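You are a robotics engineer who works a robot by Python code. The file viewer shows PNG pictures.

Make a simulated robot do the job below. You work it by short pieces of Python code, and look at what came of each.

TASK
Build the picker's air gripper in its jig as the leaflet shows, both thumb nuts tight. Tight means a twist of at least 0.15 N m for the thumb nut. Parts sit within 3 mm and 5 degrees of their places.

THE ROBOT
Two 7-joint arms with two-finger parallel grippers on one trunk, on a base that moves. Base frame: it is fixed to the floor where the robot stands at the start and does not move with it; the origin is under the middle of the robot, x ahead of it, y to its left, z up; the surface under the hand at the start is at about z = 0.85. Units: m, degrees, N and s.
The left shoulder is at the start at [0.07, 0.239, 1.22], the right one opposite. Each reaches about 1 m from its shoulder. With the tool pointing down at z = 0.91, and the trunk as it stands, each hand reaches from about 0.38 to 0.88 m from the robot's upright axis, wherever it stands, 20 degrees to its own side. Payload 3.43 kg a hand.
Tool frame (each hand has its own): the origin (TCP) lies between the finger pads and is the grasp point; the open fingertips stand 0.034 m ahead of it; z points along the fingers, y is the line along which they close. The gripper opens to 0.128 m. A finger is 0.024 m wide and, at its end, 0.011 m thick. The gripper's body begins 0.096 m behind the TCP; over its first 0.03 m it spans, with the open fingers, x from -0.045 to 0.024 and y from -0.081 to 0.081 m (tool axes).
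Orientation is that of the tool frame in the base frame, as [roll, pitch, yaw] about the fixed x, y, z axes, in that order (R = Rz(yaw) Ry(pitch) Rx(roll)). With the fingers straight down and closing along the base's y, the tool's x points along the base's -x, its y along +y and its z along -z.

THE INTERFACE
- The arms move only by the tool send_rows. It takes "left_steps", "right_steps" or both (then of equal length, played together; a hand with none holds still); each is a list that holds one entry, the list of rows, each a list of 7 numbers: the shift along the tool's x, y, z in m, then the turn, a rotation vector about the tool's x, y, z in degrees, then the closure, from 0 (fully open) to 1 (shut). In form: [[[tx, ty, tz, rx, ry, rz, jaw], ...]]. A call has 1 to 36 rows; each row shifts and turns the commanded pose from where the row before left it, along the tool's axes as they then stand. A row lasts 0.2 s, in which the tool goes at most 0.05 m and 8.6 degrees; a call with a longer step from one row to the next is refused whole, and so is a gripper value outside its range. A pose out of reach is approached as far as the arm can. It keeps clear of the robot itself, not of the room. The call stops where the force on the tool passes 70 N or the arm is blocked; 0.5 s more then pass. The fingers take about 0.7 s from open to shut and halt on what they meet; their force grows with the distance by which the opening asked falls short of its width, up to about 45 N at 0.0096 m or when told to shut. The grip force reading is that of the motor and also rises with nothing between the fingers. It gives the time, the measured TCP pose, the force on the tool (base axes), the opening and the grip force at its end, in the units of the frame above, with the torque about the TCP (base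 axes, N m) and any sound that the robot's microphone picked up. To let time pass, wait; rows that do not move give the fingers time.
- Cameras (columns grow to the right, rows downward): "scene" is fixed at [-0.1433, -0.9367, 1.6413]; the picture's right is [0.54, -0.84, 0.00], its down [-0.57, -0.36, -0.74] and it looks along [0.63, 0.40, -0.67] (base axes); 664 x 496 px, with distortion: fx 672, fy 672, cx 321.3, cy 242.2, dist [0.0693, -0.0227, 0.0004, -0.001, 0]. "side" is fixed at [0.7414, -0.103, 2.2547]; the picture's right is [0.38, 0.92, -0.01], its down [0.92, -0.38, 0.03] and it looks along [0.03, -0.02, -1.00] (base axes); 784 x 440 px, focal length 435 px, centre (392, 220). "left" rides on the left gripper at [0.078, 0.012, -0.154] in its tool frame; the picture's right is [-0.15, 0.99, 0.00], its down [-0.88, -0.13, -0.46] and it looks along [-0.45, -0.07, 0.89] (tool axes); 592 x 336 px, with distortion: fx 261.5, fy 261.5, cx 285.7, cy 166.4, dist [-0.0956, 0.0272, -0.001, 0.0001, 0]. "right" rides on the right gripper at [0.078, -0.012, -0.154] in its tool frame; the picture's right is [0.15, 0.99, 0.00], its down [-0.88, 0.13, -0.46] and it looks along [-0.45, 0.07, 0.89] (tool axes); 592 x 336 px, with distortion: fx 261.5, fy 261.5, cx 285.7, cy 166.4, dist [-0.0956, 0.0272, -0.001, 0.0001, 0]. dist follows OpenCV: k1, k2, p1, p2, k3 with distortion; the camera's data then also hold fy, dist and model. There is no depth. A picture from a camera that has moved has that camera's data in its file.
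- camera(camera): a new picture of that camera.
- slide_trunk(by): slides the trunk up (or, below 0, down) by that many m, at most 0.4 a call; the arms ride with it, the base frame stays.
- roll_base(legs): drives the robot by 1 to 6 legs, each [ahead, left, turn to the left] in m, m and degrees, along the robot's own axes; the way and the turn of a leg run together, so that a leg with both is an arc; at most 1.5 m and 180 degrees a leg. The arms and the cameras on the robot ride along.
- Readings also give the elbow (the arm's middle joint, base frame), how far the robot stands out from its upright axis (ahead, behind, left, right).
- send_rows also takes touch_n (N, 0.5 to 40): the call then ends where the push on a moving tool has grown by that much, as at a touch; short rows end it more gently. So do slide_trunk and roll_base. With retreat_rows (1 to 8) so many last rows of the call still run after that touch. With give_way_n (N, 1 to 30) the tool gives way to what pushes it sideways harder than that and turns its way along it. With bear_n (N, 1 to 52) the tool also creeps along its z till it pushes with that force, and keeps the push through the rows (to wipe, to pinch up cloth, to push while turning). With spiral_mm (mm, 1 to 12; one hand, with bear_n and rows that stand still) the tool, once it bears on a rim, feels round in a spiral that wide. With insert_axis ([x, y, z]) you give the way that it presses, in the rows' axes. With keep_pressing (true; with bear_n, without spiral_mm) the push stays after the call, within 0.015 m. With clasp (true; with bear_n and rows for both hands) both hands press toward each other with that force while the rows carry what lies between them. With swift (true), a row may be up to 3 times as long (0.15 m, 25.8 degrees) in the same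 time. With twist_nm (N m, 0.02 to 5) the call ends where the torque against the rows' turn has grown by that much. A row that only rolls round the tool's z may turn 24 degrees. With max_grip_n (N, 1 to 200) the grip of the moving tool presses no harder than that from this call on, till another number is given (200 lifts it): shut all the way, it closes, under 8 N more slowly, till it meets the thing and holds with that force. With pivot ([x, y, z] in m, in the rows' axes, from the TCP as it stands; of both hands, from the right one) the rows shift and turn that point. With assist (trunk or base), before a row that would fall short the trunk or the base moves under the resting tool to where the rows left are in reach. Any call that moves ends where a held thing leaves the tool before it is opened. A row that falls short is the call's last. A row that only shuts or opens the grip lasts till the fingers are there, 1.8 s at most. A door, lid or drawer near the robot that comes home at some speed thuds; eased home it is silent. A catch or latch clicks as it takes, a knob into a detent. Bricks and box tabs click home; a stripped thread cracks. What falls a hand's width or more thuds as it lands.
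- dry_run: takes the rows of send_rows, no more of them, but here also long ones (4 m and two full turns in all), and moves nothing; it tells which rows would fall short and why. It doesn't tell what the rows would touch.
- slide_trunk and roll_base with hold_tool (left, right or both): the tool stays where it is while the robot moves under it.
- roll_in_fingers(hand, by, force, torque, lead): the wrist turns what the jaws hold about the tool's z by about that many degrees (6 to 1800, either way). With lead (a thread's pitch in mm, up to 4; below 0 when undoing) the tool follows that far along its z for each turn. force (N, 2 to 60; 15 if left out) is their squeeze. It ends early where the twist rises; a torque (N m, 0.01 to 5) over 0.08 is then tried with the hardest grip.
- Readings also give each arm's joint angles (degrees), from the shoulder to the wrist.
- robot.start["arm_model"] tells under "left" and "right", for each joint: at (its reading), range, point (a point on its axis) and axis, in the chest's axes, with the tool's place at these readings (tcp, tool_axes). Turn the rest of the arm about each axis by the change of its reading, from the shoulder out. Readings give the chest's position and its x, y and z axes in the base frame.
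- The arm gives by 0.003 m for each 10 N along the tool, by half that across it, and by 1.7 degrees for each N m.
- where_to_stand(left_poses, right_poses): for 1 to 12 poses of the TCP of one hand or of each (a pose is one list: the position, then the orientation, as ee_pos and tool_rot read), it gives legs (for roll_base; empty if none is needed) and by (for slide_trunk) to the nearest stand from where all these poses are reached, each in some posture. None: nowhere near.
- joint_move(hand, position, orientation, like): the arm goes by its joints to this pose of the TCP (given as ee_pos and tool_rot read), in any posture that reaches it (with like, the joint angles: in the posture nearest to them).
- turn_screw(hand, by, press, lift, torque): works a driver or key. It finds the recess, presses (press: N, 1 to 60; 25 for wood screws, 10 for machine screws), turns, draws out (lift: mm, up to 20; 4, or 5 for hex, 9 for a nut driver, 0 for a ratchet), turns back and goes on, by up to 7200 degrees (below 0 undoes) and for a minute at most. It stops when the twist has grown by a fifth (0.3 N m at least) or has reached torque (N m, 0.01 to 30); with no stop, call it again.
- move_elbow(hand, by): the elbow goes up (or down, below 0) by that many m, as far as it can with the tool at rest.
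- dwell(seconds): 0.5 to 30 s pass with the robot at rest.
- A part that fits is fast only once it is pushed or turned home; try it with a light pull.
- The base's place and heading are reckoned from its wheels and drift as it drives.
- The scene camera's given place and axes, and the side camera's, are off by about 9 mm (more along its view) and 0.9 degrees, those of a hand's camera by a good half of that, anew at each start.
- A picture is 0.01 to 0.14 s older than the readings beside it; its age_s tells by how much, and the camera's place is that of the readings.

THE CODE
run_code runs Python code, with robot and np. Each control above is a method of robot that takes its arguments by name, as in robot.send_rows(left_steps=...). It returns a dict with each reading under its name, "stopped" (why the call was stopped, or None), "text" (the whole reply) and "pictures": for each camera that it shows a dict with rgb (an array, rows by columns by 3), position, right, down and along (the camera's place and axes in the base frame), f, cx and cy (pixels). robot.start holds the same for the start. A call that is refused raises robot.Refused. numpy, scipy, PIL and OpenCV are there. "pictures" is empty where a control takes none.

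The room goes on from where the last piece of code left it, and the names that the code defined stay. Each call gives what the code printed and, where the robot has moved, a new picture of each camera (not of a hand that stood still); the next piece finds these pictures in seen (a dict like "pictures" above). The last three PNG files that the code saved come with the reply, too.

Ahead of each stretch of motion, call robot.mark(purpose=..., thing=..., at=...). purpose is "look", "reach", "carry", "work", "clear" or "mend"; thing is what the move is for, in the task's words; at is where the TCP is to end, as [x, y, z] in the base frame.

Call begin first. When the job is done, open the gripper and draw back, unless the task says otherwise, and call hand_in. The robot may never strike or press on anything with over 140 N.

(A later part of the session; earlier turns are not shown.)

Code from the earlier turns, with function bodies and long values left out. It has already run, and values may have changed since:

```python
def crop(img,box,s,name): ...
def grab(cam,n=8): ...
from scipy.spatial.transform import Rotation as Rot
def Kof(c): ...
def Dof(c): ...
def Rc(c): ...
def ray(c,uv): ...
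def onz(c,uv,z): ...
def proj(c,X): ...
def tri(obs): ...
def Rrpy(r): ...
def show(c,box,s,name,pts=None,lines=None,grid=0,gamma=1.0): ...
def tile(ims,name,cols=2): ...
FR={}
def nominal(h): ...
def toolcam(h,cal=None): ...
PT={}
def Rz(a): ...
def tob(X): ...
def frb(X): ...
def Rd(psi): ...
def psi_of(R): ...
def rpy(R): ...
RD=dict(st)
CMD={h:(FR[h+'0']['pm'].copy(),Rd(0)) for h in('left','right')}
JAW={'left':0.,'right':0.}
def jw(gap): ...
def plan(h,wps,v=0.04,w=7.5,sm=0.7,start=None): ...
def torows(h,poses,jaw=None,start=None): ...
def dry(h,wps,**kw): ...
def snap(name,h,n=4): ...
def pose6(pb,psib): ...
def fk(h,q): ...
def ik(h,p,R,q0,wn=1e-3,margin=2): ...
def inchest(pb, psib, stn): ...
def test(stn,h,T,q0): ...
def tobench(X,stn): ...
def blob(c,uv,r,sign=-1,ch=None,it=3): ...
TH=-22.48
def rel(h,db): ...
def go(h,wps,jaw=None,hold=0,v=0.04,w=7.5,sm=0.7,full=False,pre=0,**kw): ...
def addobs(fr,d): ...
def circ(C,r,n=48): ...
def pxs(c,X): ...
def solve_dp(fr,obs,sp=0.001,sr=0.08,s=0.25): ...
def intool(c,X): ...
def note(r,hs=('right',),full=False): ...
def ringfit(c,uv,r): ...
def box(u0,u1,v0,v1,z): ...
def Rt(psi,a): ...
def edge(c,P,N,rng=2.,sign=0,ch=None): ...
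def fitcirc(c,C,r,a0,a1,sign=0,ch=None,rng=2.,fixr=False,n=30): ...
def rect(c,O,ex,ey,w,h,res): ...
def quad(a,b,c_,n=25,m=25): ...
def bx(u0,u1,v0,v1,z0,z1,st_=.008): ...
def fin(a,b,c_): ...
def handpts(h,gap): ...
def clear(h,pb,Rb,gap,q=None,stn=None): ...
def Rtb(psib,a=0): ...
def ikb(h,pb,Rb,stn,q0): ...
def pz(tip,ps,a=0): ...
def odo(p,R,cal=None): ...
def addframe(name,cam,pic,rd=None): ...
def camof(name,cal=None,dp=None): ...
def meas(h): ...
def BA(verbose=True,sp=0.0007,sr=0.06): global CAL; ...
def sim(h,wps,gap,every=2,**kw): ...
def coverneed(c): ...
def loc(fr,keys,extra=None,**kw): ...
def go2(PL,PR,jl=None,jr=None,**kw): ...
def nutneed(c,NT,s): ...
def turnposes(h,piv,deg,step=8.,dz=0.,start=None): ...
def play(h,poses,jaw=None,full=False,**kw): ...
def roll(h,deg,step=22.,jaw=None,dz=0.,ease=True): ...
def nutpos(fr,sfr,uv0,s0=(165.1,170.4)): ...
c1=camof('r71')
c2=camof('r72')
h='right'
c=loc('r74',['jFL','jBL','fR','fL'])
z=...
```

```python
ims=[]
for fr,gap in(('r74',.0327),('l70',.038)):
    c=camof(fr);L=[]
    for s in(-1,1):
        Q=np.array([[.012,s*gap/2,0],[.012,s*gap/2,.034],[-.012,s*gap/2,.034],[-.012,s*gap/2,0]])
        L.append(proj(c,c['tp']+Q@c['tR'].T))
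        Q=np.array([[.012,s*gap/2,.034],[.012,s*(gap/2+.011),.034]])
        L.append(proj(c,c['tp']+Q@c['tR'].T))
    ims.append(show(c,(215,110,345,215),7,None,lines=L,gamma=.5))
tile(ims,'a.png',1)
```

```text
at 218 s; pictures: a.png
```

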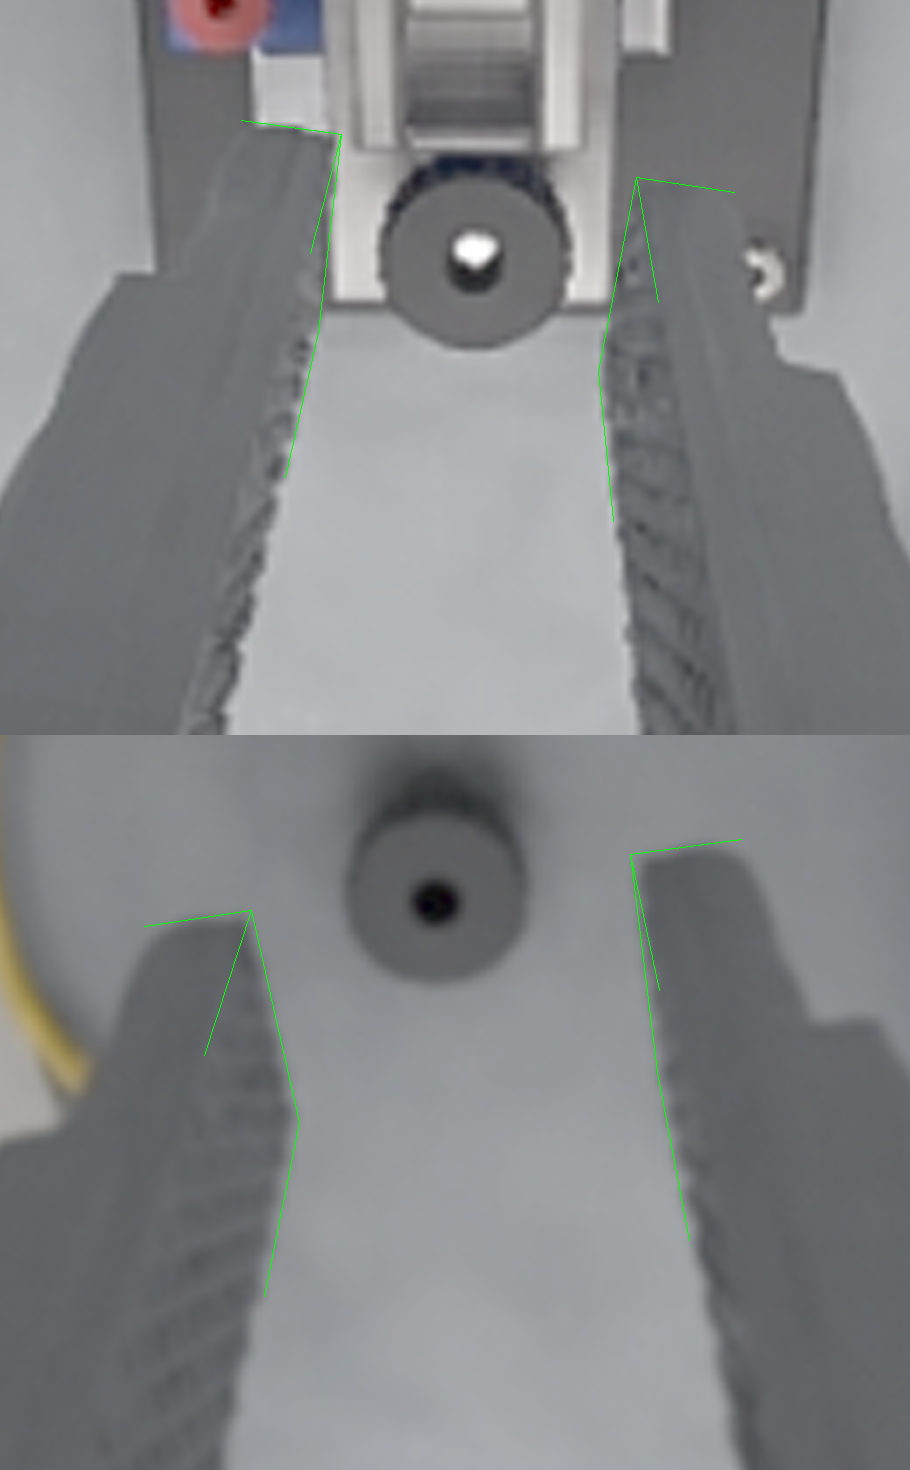

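```python
h='right'
NAX={'R':frb([.5675,.0448,0])}
tgt=frb([.5675,.0448-.009,.9500])
robot.mark(purpose='work',thing='right thumb nut',at=[float(x) for x in tgt])
CMD[h]=(CMD[h][0],Rz(psi_of(camof('r74')['tR'])-psi_of(CMD[h][1]))@CMD[h][1]) if False else CMD[h]
ps=psi_of(CMD[h][1]);print(ps)
poses=roll(h,-((90+TH)-ps),22)
p,R=poses[-1]
t2=tgt-[0,0,.0012]
poses+=[(p+(t2-p)*[s,s,z],R) for s,z in((.35,.1),(.8,.45),(1,.85),(1,1))]
rows=torows(h,poses,jaw=[(len(poses)-2,jw(.028))])
d=robot.dry_run(right_steps=[rows]);print(d['text'])
```

```text
-120.96096460202527
every row is in reach
at 218 s; pictures: scene, side
```

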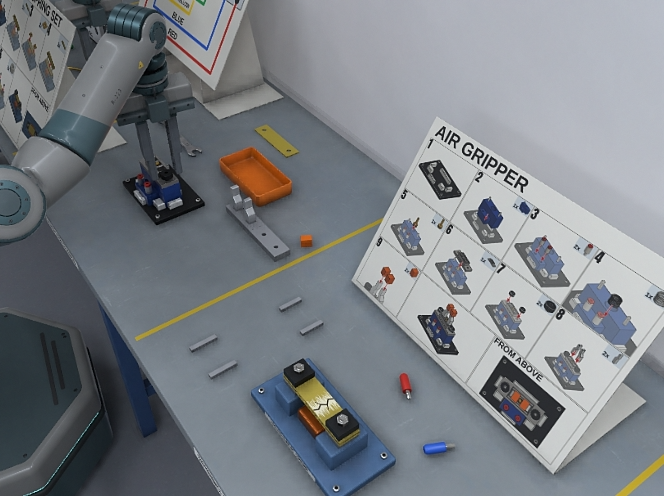

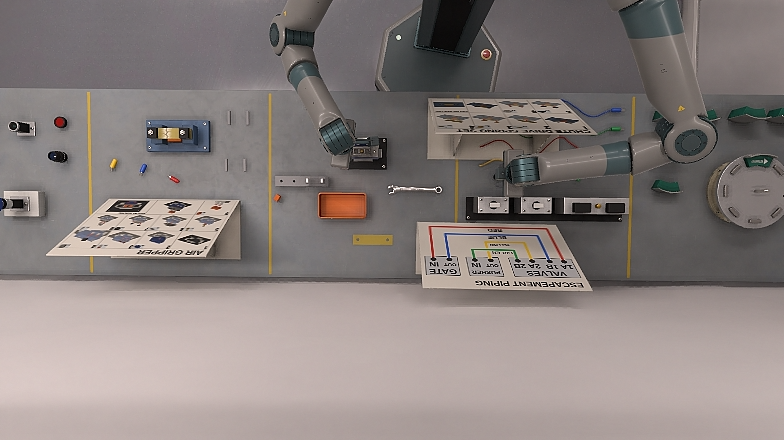

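```python
p0,R0_=CMD[h]
poses=[(p0+[0,0,.0015],R0_)]
poses+=[(q+[0,0,.0015],Q) for q,Q in roll(h,-((90+TH)-ps),22)]
p,R=poses[-1]
poses+=[(p+(t2-p)*[s,s,z],R) for s,z in((.2,0),(.6,.25),(.95,.7),(1,1))]
r=play(h,poses,jaw=[(len(poses)-1,jw(.028))],max_grip_n=200)
print(r['right_joint angles'],r['right_elbow'])
c=snap('r75','right');c=loc('r75',['jFR','jBR'])
show(c,(220,80,350,240),6,'a.png',gamma=.6,grid=10)
```

```text
right t 221.6 p [ 0.5388 -0.1837  0.9525] b [0.5681 0.0362 0.9525] psi 67.60 err mm [0.7 0.2 3.7] rot [0.14 0.12 0.08] F [-0.6, 0.4, -0.5] T [-0.02, -0.01, -0.01] gap 0.0284 gf 0.0
[53.0, 46.8, -73.8, 109.4, 63.0, -87.0, -40.7] [0.234, -0.3148, 1.2201]
r75 cam-vs-reading mm [ 0.3  0.6 -1.2] [ 0.13 -0.12 -0.04]
r75 dp [-0.37 -0.6  -1.28] [-0.    0.   -0.01] res {'jFR': [0.18, -0.02], 'jBR': [-0.19, 0.08]}
  tcp b [0.568  0.0359 0.9506] minus CMD [0.5 0.1 1.8] psi 67.56
at 222 s; pictures: scene, right, side, a.png
```

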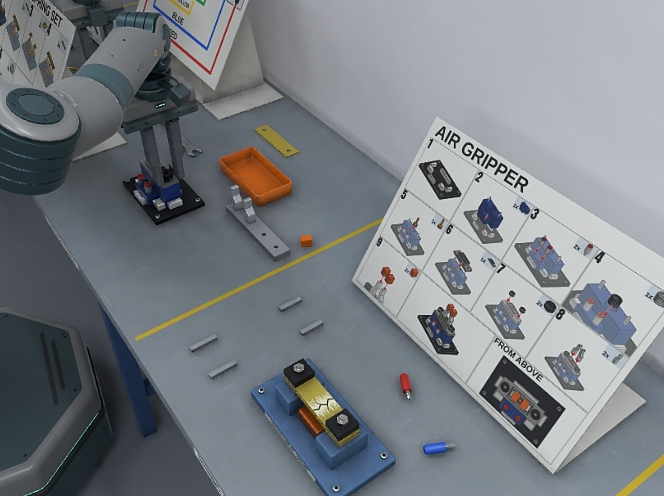

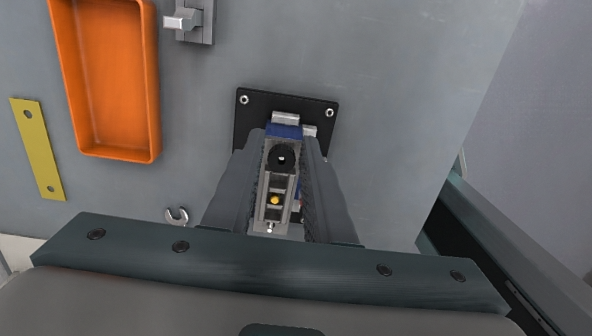

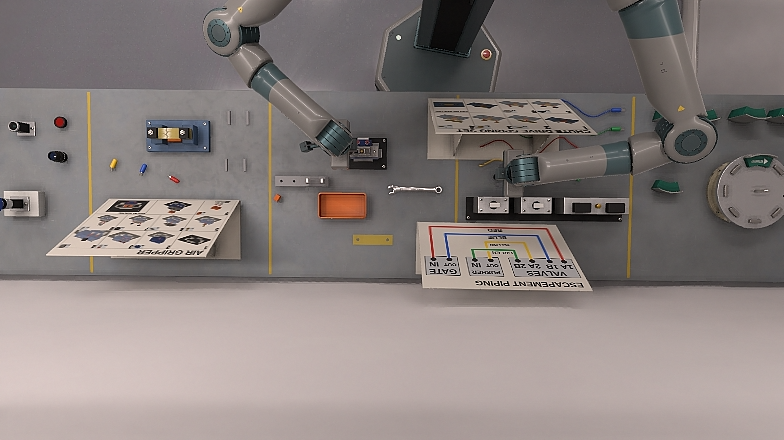

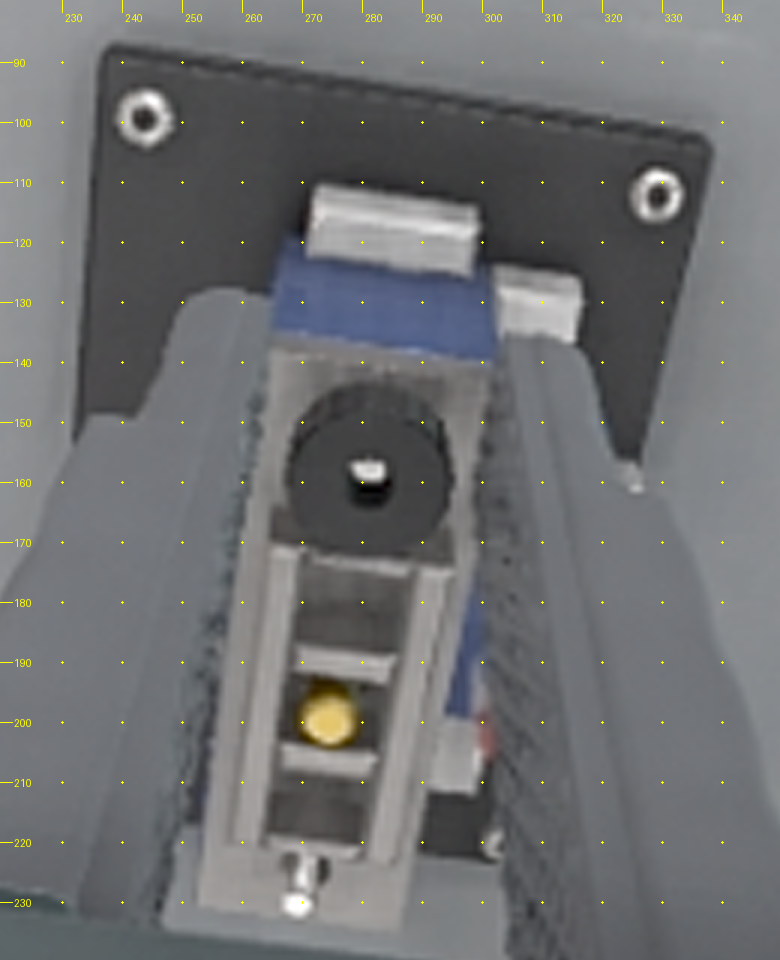

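```python
h='right'
c=camof('r75')
C,r_,s=fitcirc(c,onz(c,(281.2,159.6),.925),.0110,-20,200,0);print(tob(C),r_,s,'tool',intool(c,C))
PIV=np.array([-.009,0,.03])
JO,JC=jw(.0275),jw(.0185)
def prow(a,j): return [0,0,0,0,0,float(a),float(j)]
def applyrows(h,rows,piv):
    p,R=CMD[h];C=p+R@piv
    for w in rows:
        C=C+R@np.array(w[:3]);R=R@Rot.from_rotvec(np.radians(w[3:6])).as_matrix()
    CMD[h]=(C-R@piv,R);JAW[h]=rows[-1][6]
def prows(h,rows,piv,**kw):
    t0=RD['time']
    r=robot.send_rows(**{h+'_steps':[rows]},pivot=[float(x) for x in piv],**kw)
    if not r.get('stopped'): applyrows(h,rows,piv)
    note(r,(h,));print('   stopped:',r.get('stopped'),'dt %.1f'%(r['time']-t0));return r
def back(a=60): n=int(np.ceil(a/15));return [prow(-a/n,JO)]*n+[prow(0,JO)]
def fwd(a=60): n=int(np.ceil(a/15));return [prow(0,JC)]+[prow(a/n,JC)]*n+[prow(0,JC)]
def opn(): return [prow(0,JO)]
robot.mark(purpose='work',thing='right thumb nut',at=[float(x) for x in CMD[h][0]])
r=prows(h,back(30)+fwd(60),PIV,twist_nm=.1)
c=snap('r76','right');c=loc('r76',['jFR','jBR'])
show(c,(220,80,350,240),6,'a.png',gamma=.6,grid=10)
```

```text
[0.5676 0.0443 0.925 ] 0.011007404403093146 0.378085041202482 tool [-0.0083  0.0003  0.0256]
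Traceback (most recent call last):
  File "code94", line 22, in <module>
    r=prows(h,back(30)+fwd(60),PIV,twist_nm=.1)
  File "code94", line 15, in prows
    r=robot.send_rows(**{h+'_steps':[rows]},pivot=[float(x) for x in piv],**kw)
Refused: row 1 steps farther than a row can; nothing moved
at 222 s; pictures: scene, side
```

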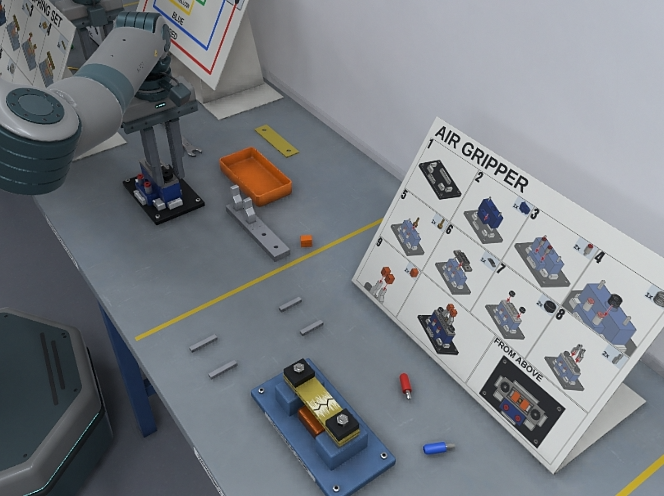

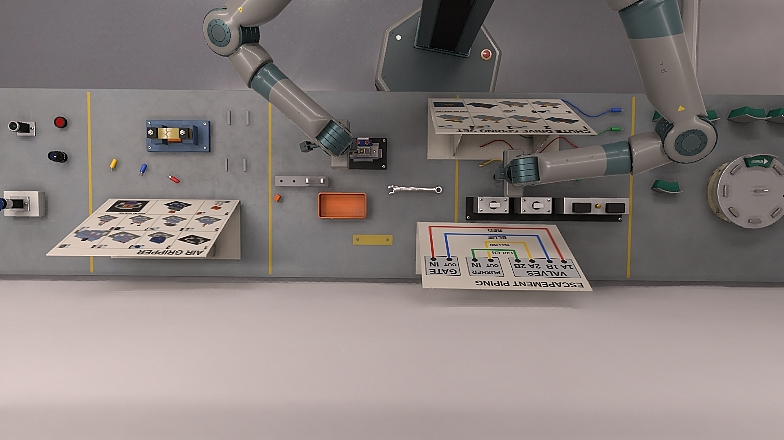

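```python
STEP=12
def back(a=60): n=int(np.ceil(a/STEP));return [prow(-a/n,JO)]*n+[prow(0,JO)]
def fwd(a=60): n=int(np.ceil(a/STEP));return [prow(0,JC)]+[prow(a/n,JC)]*n+[prow(0,JC)]
for STEP in(12,10,8.59):
    try:
        r=prows(h,back(30)+fwd(60),PIV,twist_nm=.1);break
    except robot.Refused as e: print(STEP,e)
print(STEP)
c=snap('r76','right');c=loc('r76',['jFR','jBR'])
show(c,(220,80,350,240),6,'a.png',gamma=.6,grid=10)
```

```text
right t 224.6 p [ 0.5356 -0.1801  0.9518] b [0.5637 0.0384 0.9518] psi 37.50 err mm [1.2 1.  3. ] rot [ 0.18 -0.12 -0.02] F [-1.1, -0.8, -0.4] T [-0.04, -0.01, 0.03] gap 0.0205 gf 9.2
   stopped: None dt 3.0
12
r76 cam-vs-reading mm [-1.1  0.4 -1.2] [ 0.07 -0.01 -0.04]
r76 dp [-0.3  -0.57 -0.44] [-0.  0.  0.] res {'jFR': [0.06, 0.02], 'jBR': [-0.05, 0.02]}
  tcp b [0.5631 0.0378 0.9507] minus CMD [0.1 0.8 1.9] psi 37.48
at 225 s; pictures: scene, right, side, a.png
```

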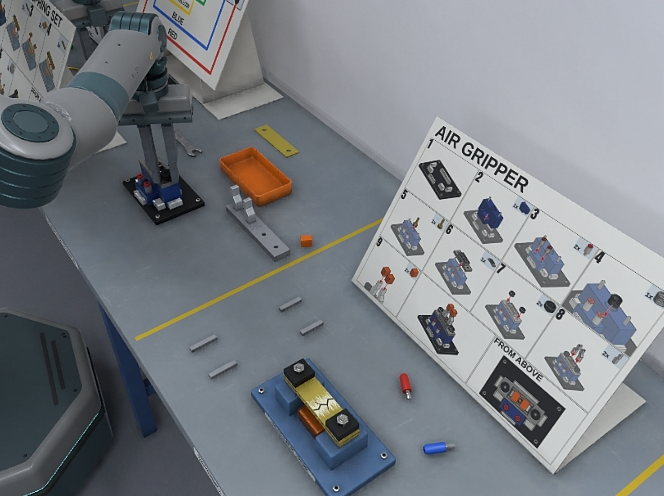

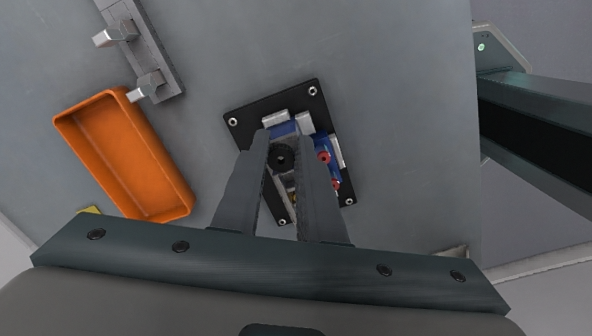

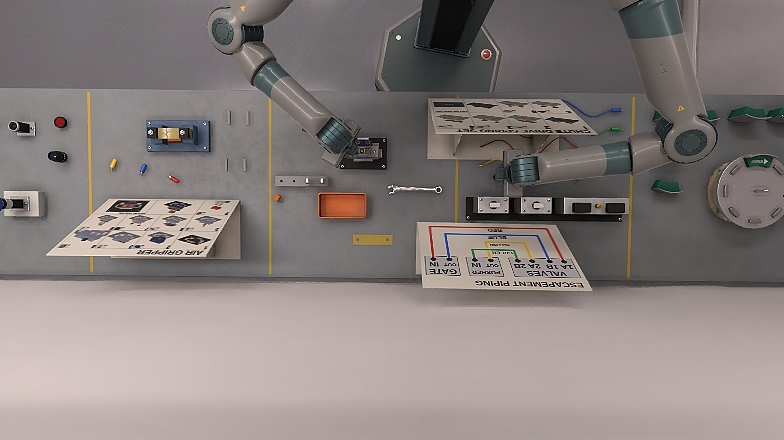

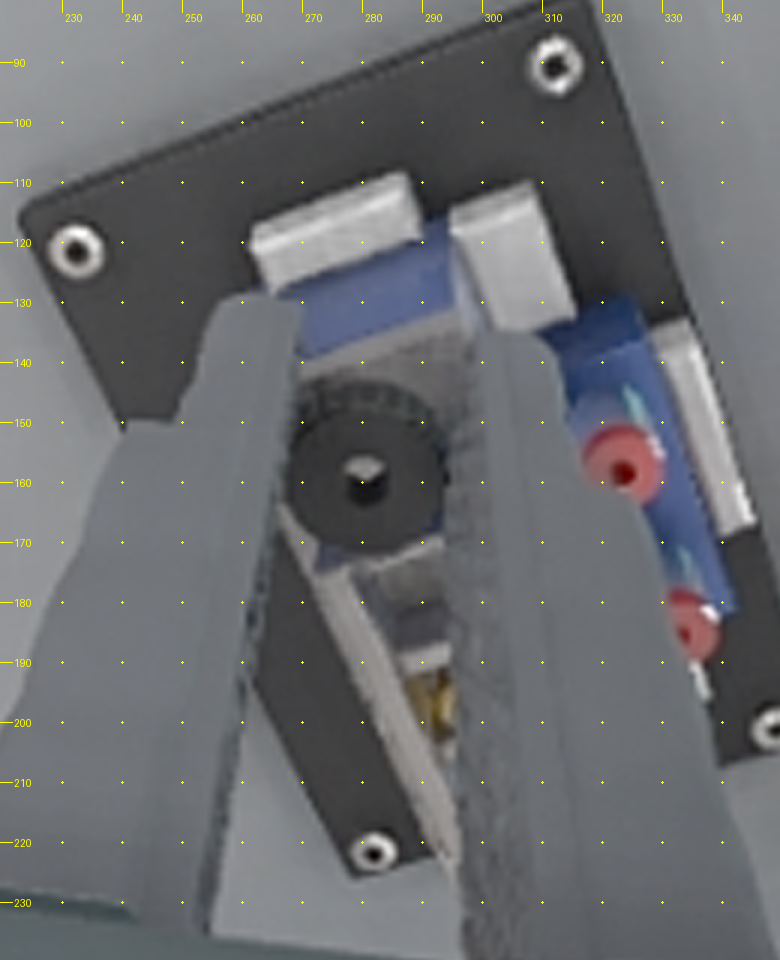

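```python
JC=jw(.017)
def nuth(fr,h,uv,keys,z0):
    c=snap(fr,h);c=loc(fr,keys)
    return c
for k in range(6):
    r=prows(h,(opn()+back(60)+fwd(60))*2,PIV,twist_nm=.12)
    if r.get('stopped') or r.get('heard'): print(r['text']);break
c=snap('r77','right');c=loc('r77',['jFR','jBR'])
addframe('s77','scene',grab('scene'))
show(c,(220,80,350,240),6,'a.png',gamma=.6,grid=10)
show(camof('s77'),(135,145,195,205),14,'b.png',gamma=.55,grid=10)
```

```text
right t 232.3 p [ 0.5356 -0.1798  0.9498] b [0.5636 0.0387 0.9498] psi 37.50 err mm [1.2 1.3 1. ] rot [ 0.16 -0.26 -0.02] F [-2.0, -0.5, 0.5] T [-0.1, -0.02, -0.01] gap 0.0205 gf 13.7
   stopped: None dt 7.7
right t 239.8 p [ 0.534  -0.1807  0.9522] b [0.5625 0.0372 0.9522] psi 37.60 err mm [-0.4  0.3  3.4] rot [-0.18 -0.14  0.08] F [-1.6, -0.2, 0.2] T [-0.01, 0.03, 0.02] gap 0.0204 gf 12.7
   stopped: None dt 7.5
STOPPED: stopped in row 25 (right hand): the torque grew by the amount asked; the commanded pose is now the measured one
right t 246.9 p [ 0.5404 -0.1837  0.9515] b [0.5696 0.0369 0.9515] psi 78.80 err mm [ 6.  -2.6  2.7] rot [ 0.19 -0.03 41.28] F [-0.6, -1.1, -0.5] T [-0.04, 0.1, -0.13] gap 0.0205 gf 13.0
   stopped: stopped in row 25 (right hand): the torque grew by the amount asked; the commanded pose is now the measured one dt 7.1
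time: 246.9
left_ee_pos: [0.783, 0.2321, 0.9243]
left_tool_rot: [179.9, 0.1, 68.7]
left_force: [-0.2, 0.2, -0.5]
left_ft_torque: [-0.06, 0.03, 0.0]
left_finger_gap: 0.038
left_gripper_force: 0.0
left_joint angles: [72.6, 43.3, -106.3, 109.6, 66.9, -68.4, -7.1]
left_elbow: [0.8242, 0.5379, 1.2983]
right_ee_pos: [0.5451, -0.1841, 0.9513]
right_tool_rot: [179.9, 0.2, -100.0]
right_force: [-0.6, -1.1, -0.5]
right_ft_torque: [-0.04, 0.1, -0.13]
right_finger_gap: 0.0205
right_gripper_force: 13.0
right_joint angles: [53.9, 46.8, -75.2, 109.1, 63.2, -86.1, -51.7]
right_elbow: [0.2305, -0.3161, 1.2262]
right joints allow a turn about the tool's z of: [240.0, -120.0]
trunk travel left (down, up): [-0.886, 0.054]
robot x, y, heading: [0.2312, 0.3098, -31.8]
stands out: [0.597, 0.299, 0.588, 0.608]
chest position: [0.2338, 0.3043, 1.4059]
chest axes: [[0.8515, -0.5243, -0.0039], [0.5243, 0.8515, 0.0001], [0.0032, -0.0021, 1.0]]
stopped in row 25 (right hand): the torque grew by the amount asked; the commanded pose is now the measured one
r77 cam-vs-reading mm [-0.5 -1.3  0.7] [-0.01 -0.1   0.07]
r77 dp [-0.2  -0.16 -1.  ] [ 0.    0.01 -0.05] res {'jFR': [0.3, -0.28], 'jBR': [-0.29, 0.31]}
  tcp b [0.5695 0.036  0.9508] minus CMD [ 6.5 -1.   2. ] psi 78.78
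at 247 s; pictures: scene, right, side, a.png, b.png
```

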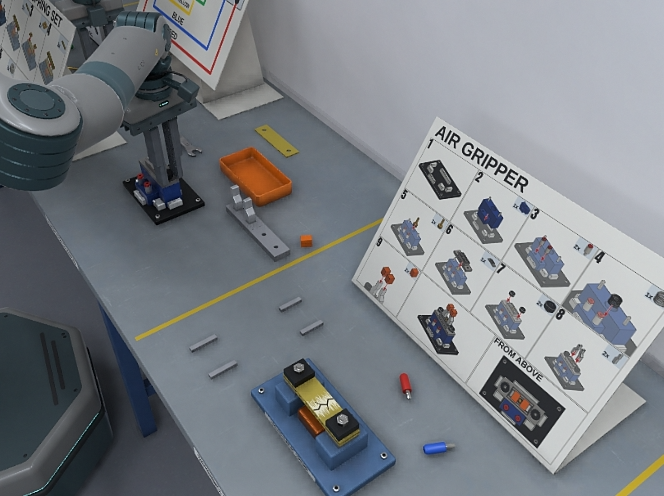

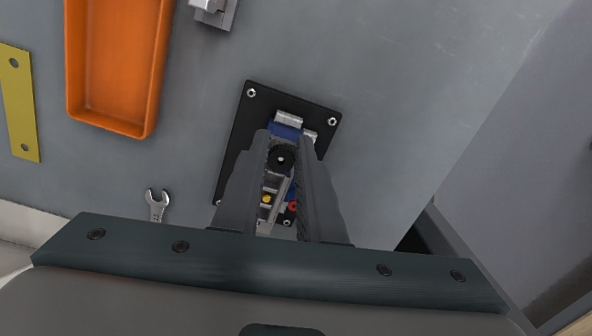

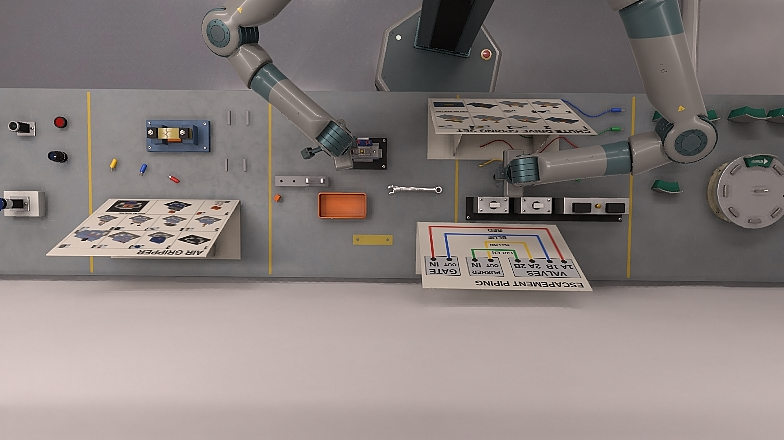

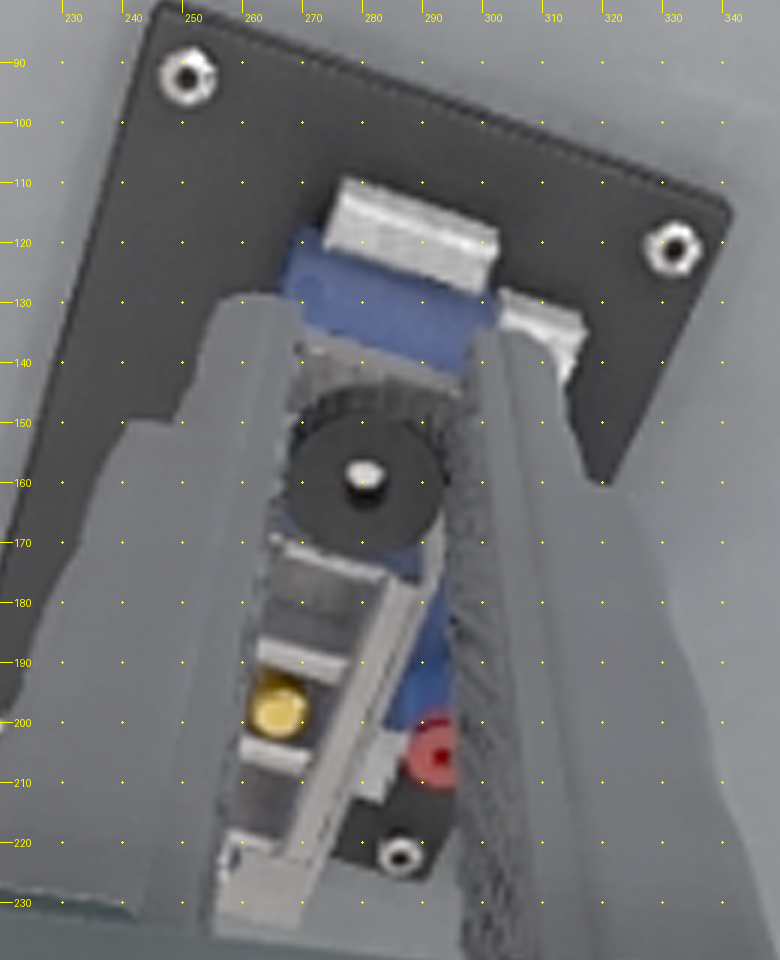

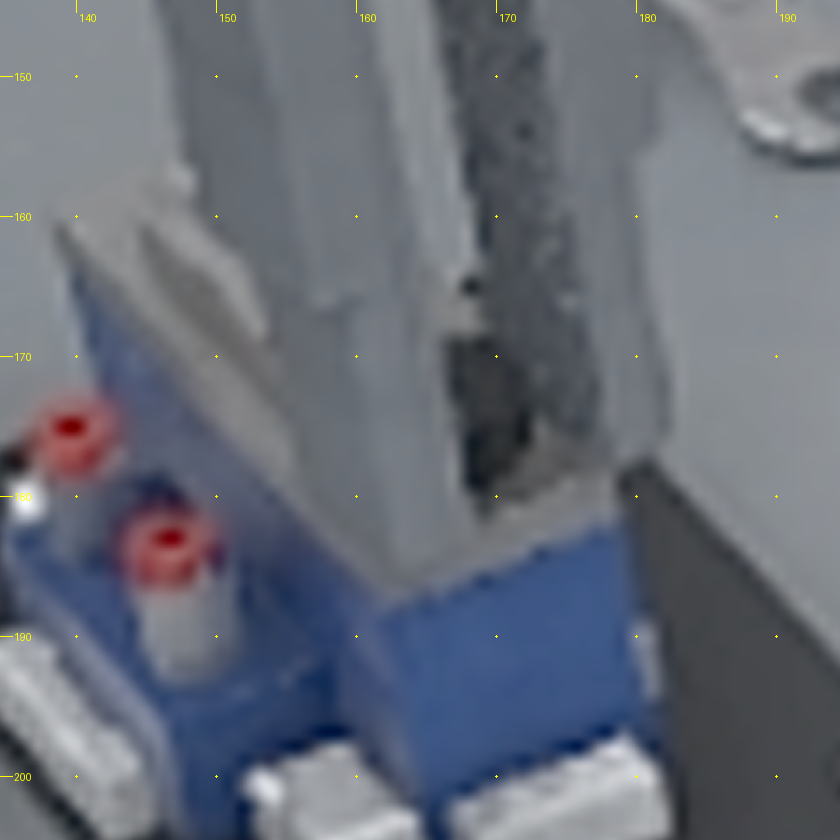

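```python
c=camof('r77')
for z in(.922,.923,.924,.925):
    C,r_,s=fitcirc(c,onz(c,(280.4,160),z),.0110,-20,200,0);print(z,tob(C),round(r_,5),round(s,3))
ims=[show(camof('r71'),(255,115,310,230),8,None,gamma=.7,grid=10),show(camof('r72'),(255,15,315,165),6,None,gamma=.7,grid=10)]
tile(ims,'a.png',2)
show(c,(262,130,300,180),18,'b.png',gamma=.45,grid=5)
print([k for k in FR])
```

```text
0.922 [0.5675 0.0468 0.922 ] 0.01074 0.432
0.923 [0.5677 0.0464 0.923 ] 0.01068 0.424
0.924 [0.5678 0.0459 0.924 ] 0.01063 0.423
0.925 [0.568  0.0455 0.925 ] 0.01057 0.42
['scene0', 'side0', 'left0', 'right0', 'r1', 'r2', 'r3', 'r4', 'r5', 'r6', 's6', 'd6', 'r7', 'r8', 'r9', 'r10', 'r11', 'r12', 'r13', 's13', 'r14', 'r15', 'r16', 'r17', 'r18', 's18', 'd18', 'r19', 'r20', 'r21', 'r22', 'r23', 'r24', 'r25', 's25', 'd25', 'r26', 'r27', 'r28', 'r29', 'r30', 'r31', 'r32', 's32', 'd32', 'r33', 'r34', 'd34', 's34', 'r35', 'l1', 'l2', 'l3', 'l4', 'l5', 'l6', 'l7', 'l8', 'l9', 'r36', 'r37', 'r38', 's38', 'r39', 'r40', 'r41', 'r42', 's42', 'r43', 'r44', 'r45', 'r46', 'r47', 's47', 'r48', 's48', 'r70', 's70', 'l70', 'r71', 's71', 'r72', 's72', 'r73', 'r74', 's74', 'r75', 'r76', 'r77', 's77']
at 247 s; pictures: a.png, b.png
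```

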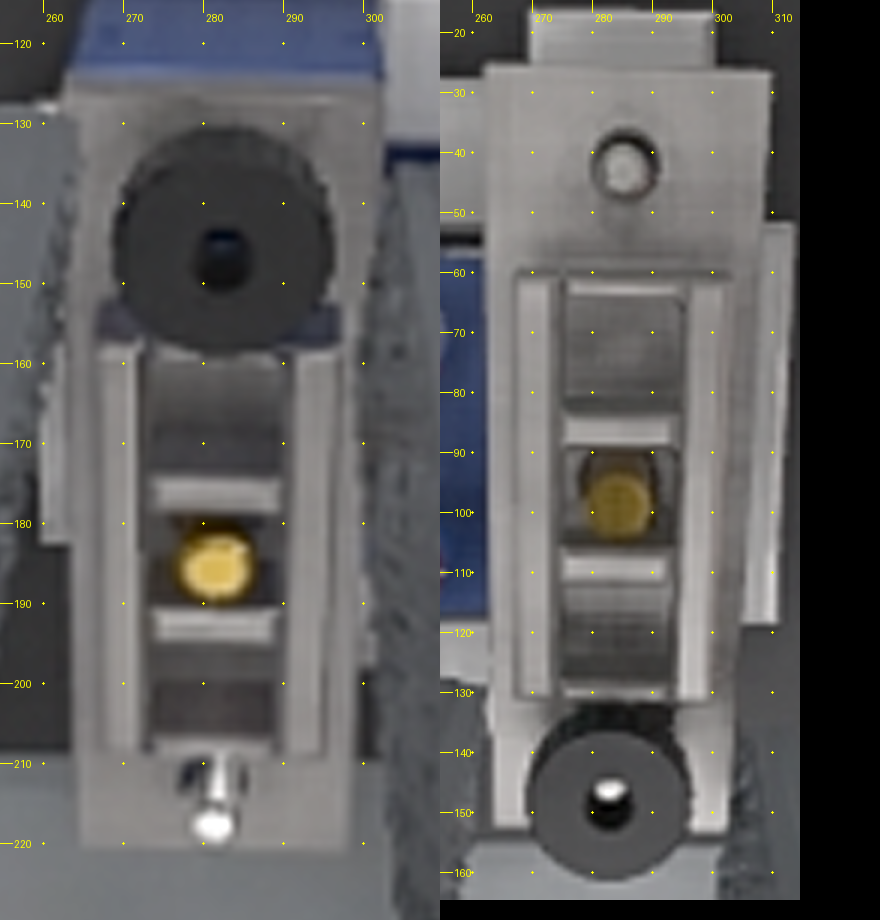

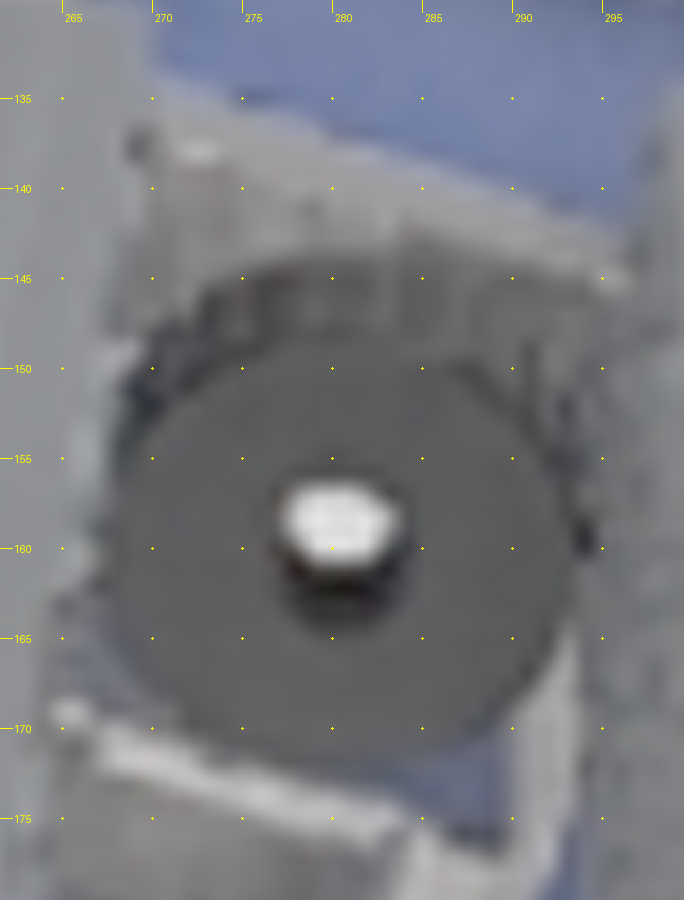

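```python
c1=camof('r71');c2=camof('r72')
for a,b in(((264,126.3),(302.5,153.2)),((301.5,127.5),(263.3,152.6)),((264.5,220.5),(309.7,26.4)),((297.8,221),(262,25.3))):
    X,e=tri([(c1,a),(c2,b)]);print(tob(X),np.round(e,4))
N2=frb([.6374,.5088,.862])
ims=[]
for fr in['l3','l4','l5','l6','l7','l8','l9','l70']:
    cc=camof(fr);uv=proj(cc,N2)[0];print(fr,np.round(uv,1),tob(cc['position']))
    if 20<uv[0]<570 and 20<uv[1]<316: ims.append(show(cc,(int(uv[0])-22,int(uv[1])-22,int(uv[0])+22,int(uv[1])+22),9,None,gamma=.5,grid=10,pts=[uv]))
tile(ims,'a.png',3)
show(camof('s74'),(480,275,560,345),12,'b.png')
```

```text
[0.5832 0.0342 0.9114] [0.0007 0.0007]
[0.5512 0.0346 0.9123] [0.0007 0.0007]
[0.5852 0.1317 0.9107] [0.0002 0.0002]
[0.5517 0.132  0.9103] [0.0002 0.0002]
l3 [-213.9  132.3] [0.8238 0.8208 1.0427]
l4 [-319.2  137.4] [0.8256 0.82   1.0234]
l5 [691.8 126.1] [0.4911 0.0961 1.1101]
l6 [715.2 124.4] [0.4954 0.0958 1.1009]
l7 [778.1 131.8] [0.4952 0.096  1.0764]
l8 [776.4 131.1] [0.4957 0.0965 1.0756]
l9 [277. 134.] [0.6541 0.5823 1.0624]
l70 [277.7 134.3] [0.6538 0.5826 1.0627]
at 247 s; pictures: a.png, b.png
```

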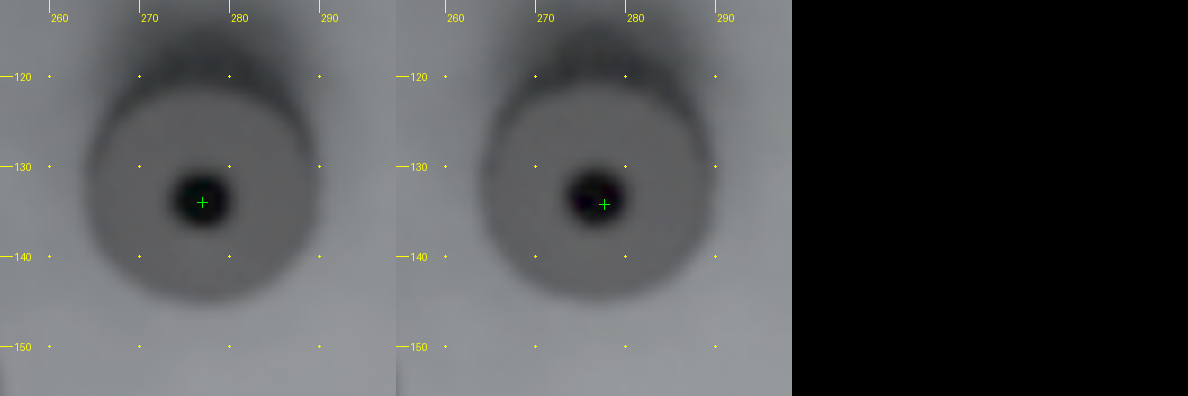

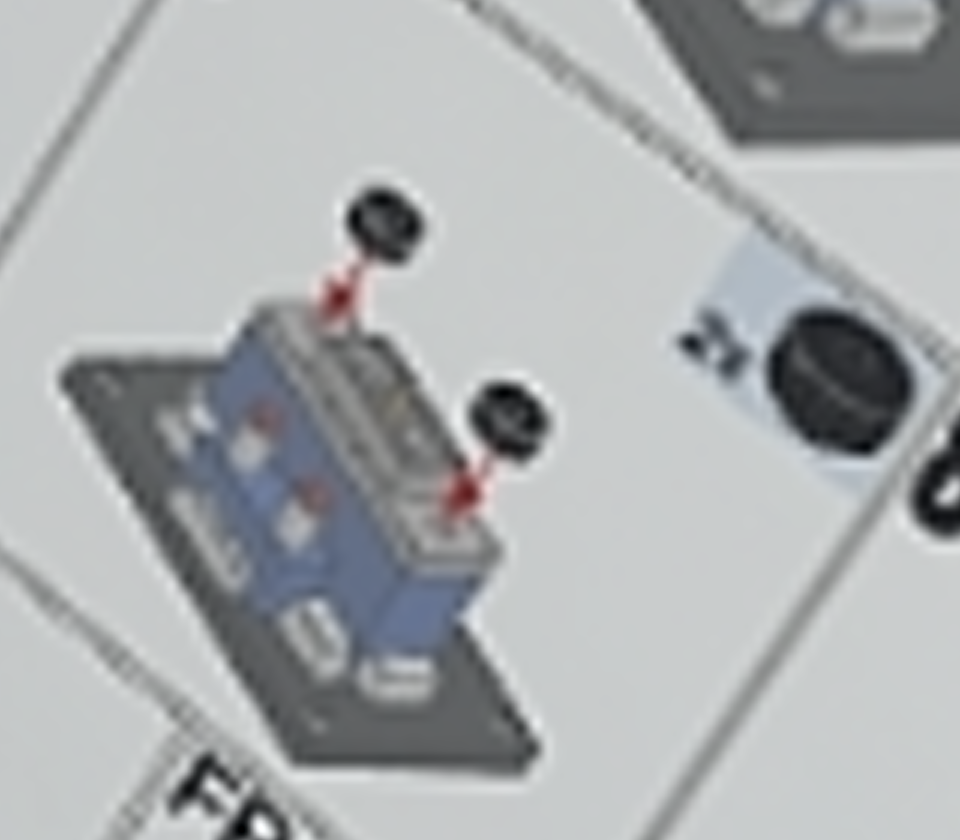

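```python
h='right'
c=camof('r77');CMD[h]=(c['tp']-[0,0,.0005],Rd(78.78));JAW[h]=JC
JH=jw(.0145)
robot.mark(purpose='work',thing='right thumb nut',at=[float(x) for x in CMD[h][0]])
tot=0
rows=[prow(0,JH)]
for k in range(5):
    r=prows(h,rows+[prow(2.5,JH)]*3+[prow(0,JH)],PIV,twist_nm=.75);rows=[];tot+=7.5
    if r.get('stopped') or r.get('heard') or r['right_ft_torque'][2]>=.28: break
print(tot,r['right_ft_torque'])
```

```text
right t 248.5 p [ 0.5391 -0.1828  0.9513] b [0.5681 0.0372 0.9513] psi 72.30 err mm [0.3 1.3 1. ] rot [0.26 0.2  1.02] F [-2.1, 0.9, 0.6] T [-0.08, 0.05, 0.19] gap 0.0199 gf 25.1
   stopped: None dt 1.6
right t 249.5 p [ 0.5373 -0.1826  0.9516] b [0.5663 0.0367 0.9516] psi 64.80 err mm [-0.4  1.1  1.3] rot [0.15 0.12 1.02] F [-2.7, 0.9, -0.9] T [0.01, 0.07, 0.2] gap 0.0199 gf 25.4
   stopped: None dt 1.0
right t 250.7 p [ 0.5365 -0.1822  0.9519] b [0.5654 0.0368 0.9519] psi 57.00 err mm [-0.2  0.9  1.6] rot [-0.05  0.12  0.72] F [-3.0, -1.2, -0.7] T [-0.06, 0.07, 0.17] gap 0.0199 gf 25.3
   stopped: None dt 1.2
right t 251.6 p [ 0.5352 -0.1823  0.9516] b [0.5642 0.0362 0.9516] psi 49.50 err mm [-0.5  0.1  1.3] rot [0.32 0.07 0.72] F [-3.6, 0.3, -0.2] T [0.02, 0.09, 0.25] gap 0.0201 gf 25.5
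   stopped: None dt 0.9
right t 252.9 p [ 0.534  -0.1817  0.951 ] b [0.5629 0.0363 0.951 ] psi 42.00 err mm [-0.9 -0.2  0.7] rot [-0.02  0.12  0.72] F [-3.5, -0.7, 0.8] T [0.02, 0.17, 0.23] gap 0.0202 gf 25.8
   stopped: None dt 1.3
37.5 [0.02, 0.17, 0.23]
at 253 s; pictures: scene, right, side
```

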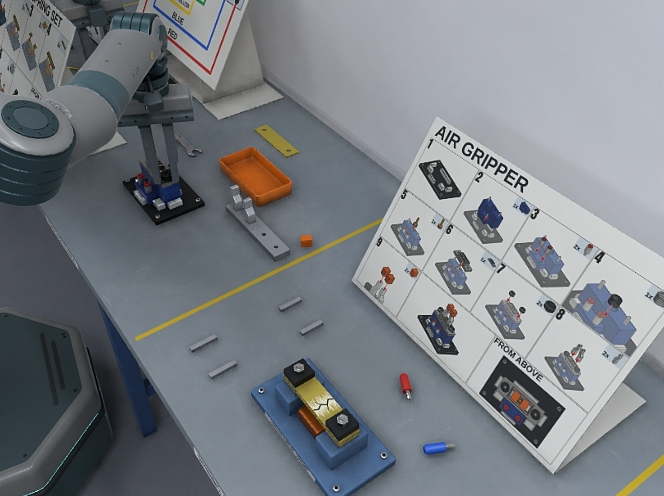

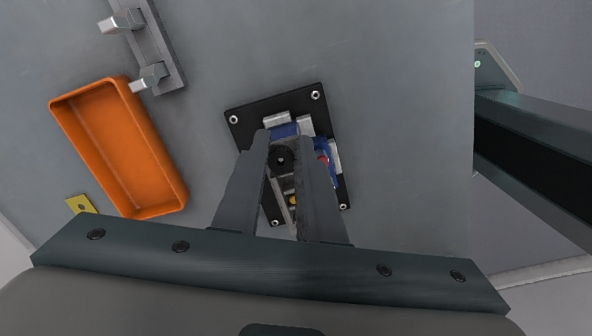

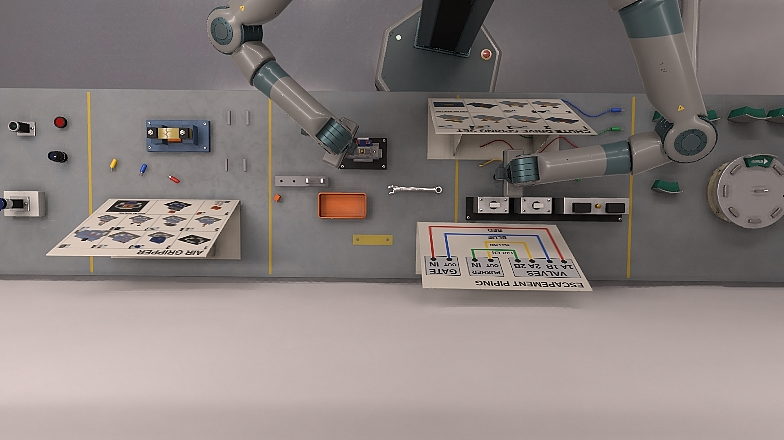

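```python
c=snap('r78','right');c=loc('r78',['jFR','jBR','jBL'])
tile([show(camof(f),(260,130,302,180),14,None,gamma=.45,grid=5) for f in('r76','r77','r78')],'a.png',3)
C,r_,s=fitcirc(c,onz(c,(280.4,160),.924),.0107,-20,200,0,fixr=True);print(tob(C),intool(c,C))
```

```text
r78 cam-vs-reading mm [ 0.2  0.1 -0.5] [ 0.01 -0.01 -0.06]
r78 dp [ 0.33  0.19 -0.15] [ 0.01 -0.01  0.06] res {'jFR': [0.25, -0.06], 'jBR': [0.01, 0.11], 'jBL': [-0.36, -0.08]}
  tcp b [0.5633 0.0367 0.9506] minus CMD [-0.4 -0.1  0.3] psi 42.02
[0.5672 0.0464 0.924 ] [-0.0105  0.0006  0.0266]
at 253 s; pictures: a.png
```

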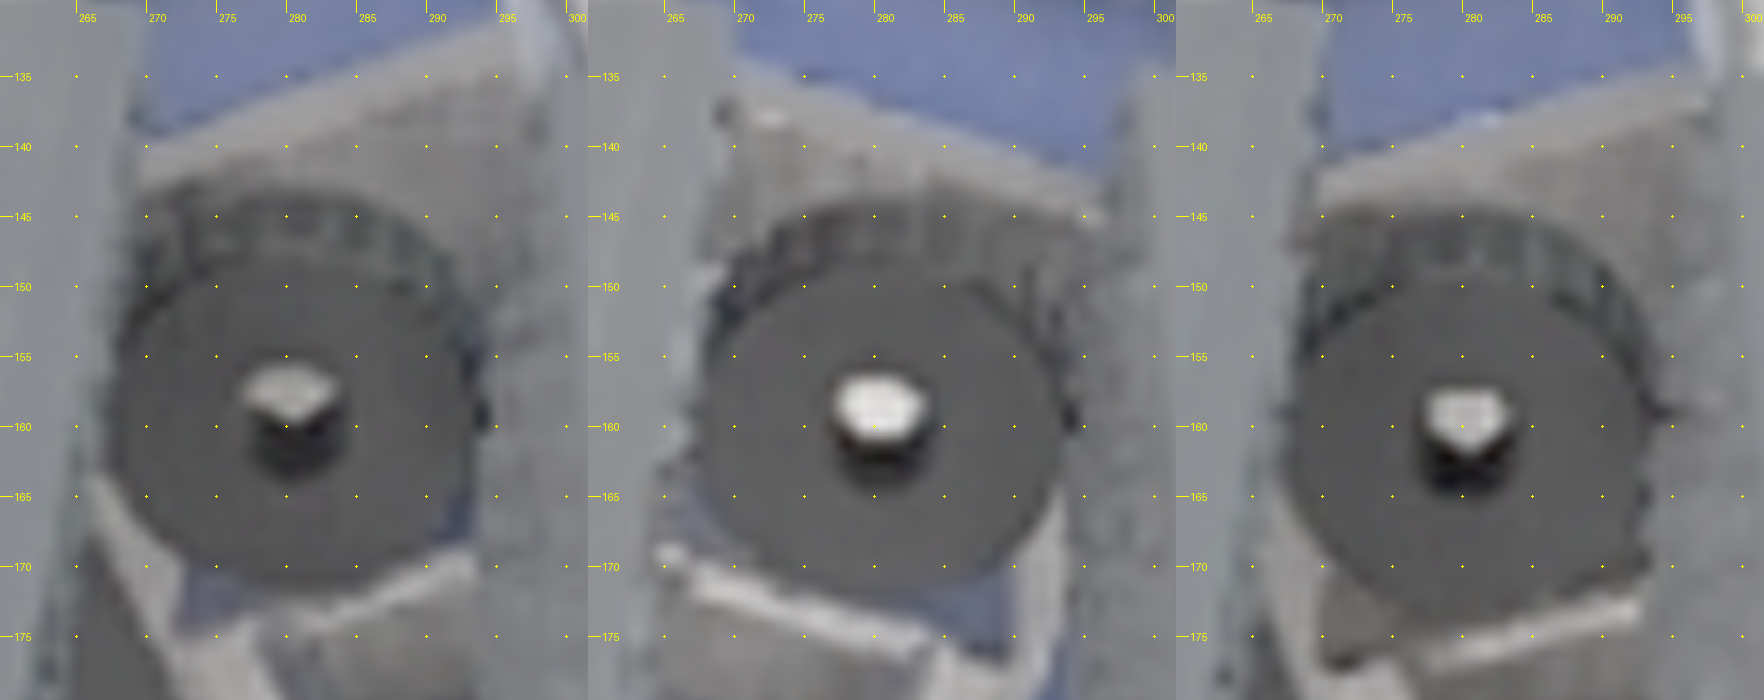

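```python
h='right'
c=camof('r78');C=onz(c,(280.3,161.0),.924);print(tob(C),intool(c,C))
Cn=frb([.5674,.0452,0]);Cn[2]=CMD[h][0][2]
PIV2=np.array([-.006,0,.03])
def posefor(C,psi,piv):
    R=Rd(psi);p=C-R@(piv*[1,1,0]);return (p,R)
psi0=psi_of(CMD[h][1]);psi1=102+TH
p0=CMD[h][0];n=5;poses=[CMD[h]]
for i in range(1,n+1):
    s=i/n;q,Q=posefor(Cn,psi0+(psi1-psi0)*s,PIV+(PIV2-PIV)*s);q0,_=posefor(Cn,psi0,PIV)
    poses.append((q+(p0-q0)*(1-s),Q))
poses+=[poses[-1]]*2
robot.mark(purpose='work',thing='right thumb nut',at=[float(x) for x in poses[-1][0]])
r=play(h,poses,jaw=[(0,JO),(len(poses)-1,1.0)])
tot=0
for k in range(4):
    r=prows(h,[prow(2,1.0)]*2+[prow(0,1.0)],PIV2,twist_nm=.75);tot+=4
    if r.get('stopped') or r.get('heard') or r['right_ft_torque'][2]>=.32: break
print(tot,r['right_ft_torque'])
```

```text
[0.5673 0.0452 0.924 ] [-0.0095 -0.      0.0266]
right t 256.4 p [ 0.5419 -0.1801  0.9503] b [0.5696 0.0408 0.9503] psi 80.20 err mm [ 1.4  1.  -0. ] rot [0.19 0.04 0.68] F [-2.5, -1.0, -0.3] T [0.01, -0.02, 0.02] gap 0.0199 gf 45.0
right t 257.2 p [ 0.5417 -0.1796  0.9503] b [0.5692 0.0412 0.9503] psi 76.80 err mm [ 1.6  1.4 -0. ] rot [0.22 0.12 1.28] F [-2.7, -0.7, 0.6] T [-0.03, 0.01, 0.21] gap 0.0199 gf 45.2
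   stopped: None dt 0.8
right t 257.9 p [ 0.5408 -0.1795  0.9506] b [0.5683 0.0409 0.9506] psi 72.50 err mm [1.1 1.4 0.3] rot [0.32 0.08 0.98] F [-3.2, 0.5, -0.4] T [-0.01, -0.03, 0.25] gap 0.0199 gf 45.4
   stopped: None dt 0.7
right t 258.6 p [ 0.5404 -0.1793  0.9506] b [0.5679 0.041  0.9506] psi 68.40 err mm [1.1 1.5 0.3] rot [0.14 0.13 0.88] F [-2.4, -0.4, -1.0] T [-0.05, 0.0, 0.26] gap 0.0199 gf 44.8
   stopped: None dt 0.7
right t 259.4 p [ 0.5397 -0.1796  0.951 ] b [0.5673 0.0404 0.951 ] psi 64.50 err mm [0.8 1.  0.7] rot [0.33 0.03 0.98] F [-1.5, -0.1, -0.1] T [-0.06, 0.04, 0.29] gap 0.0199 gf 45.6
   stopped: None dt 0.8
16 [-0.06, 0.04, 0.29]
at 259 s; pictures: scene, right, side
```

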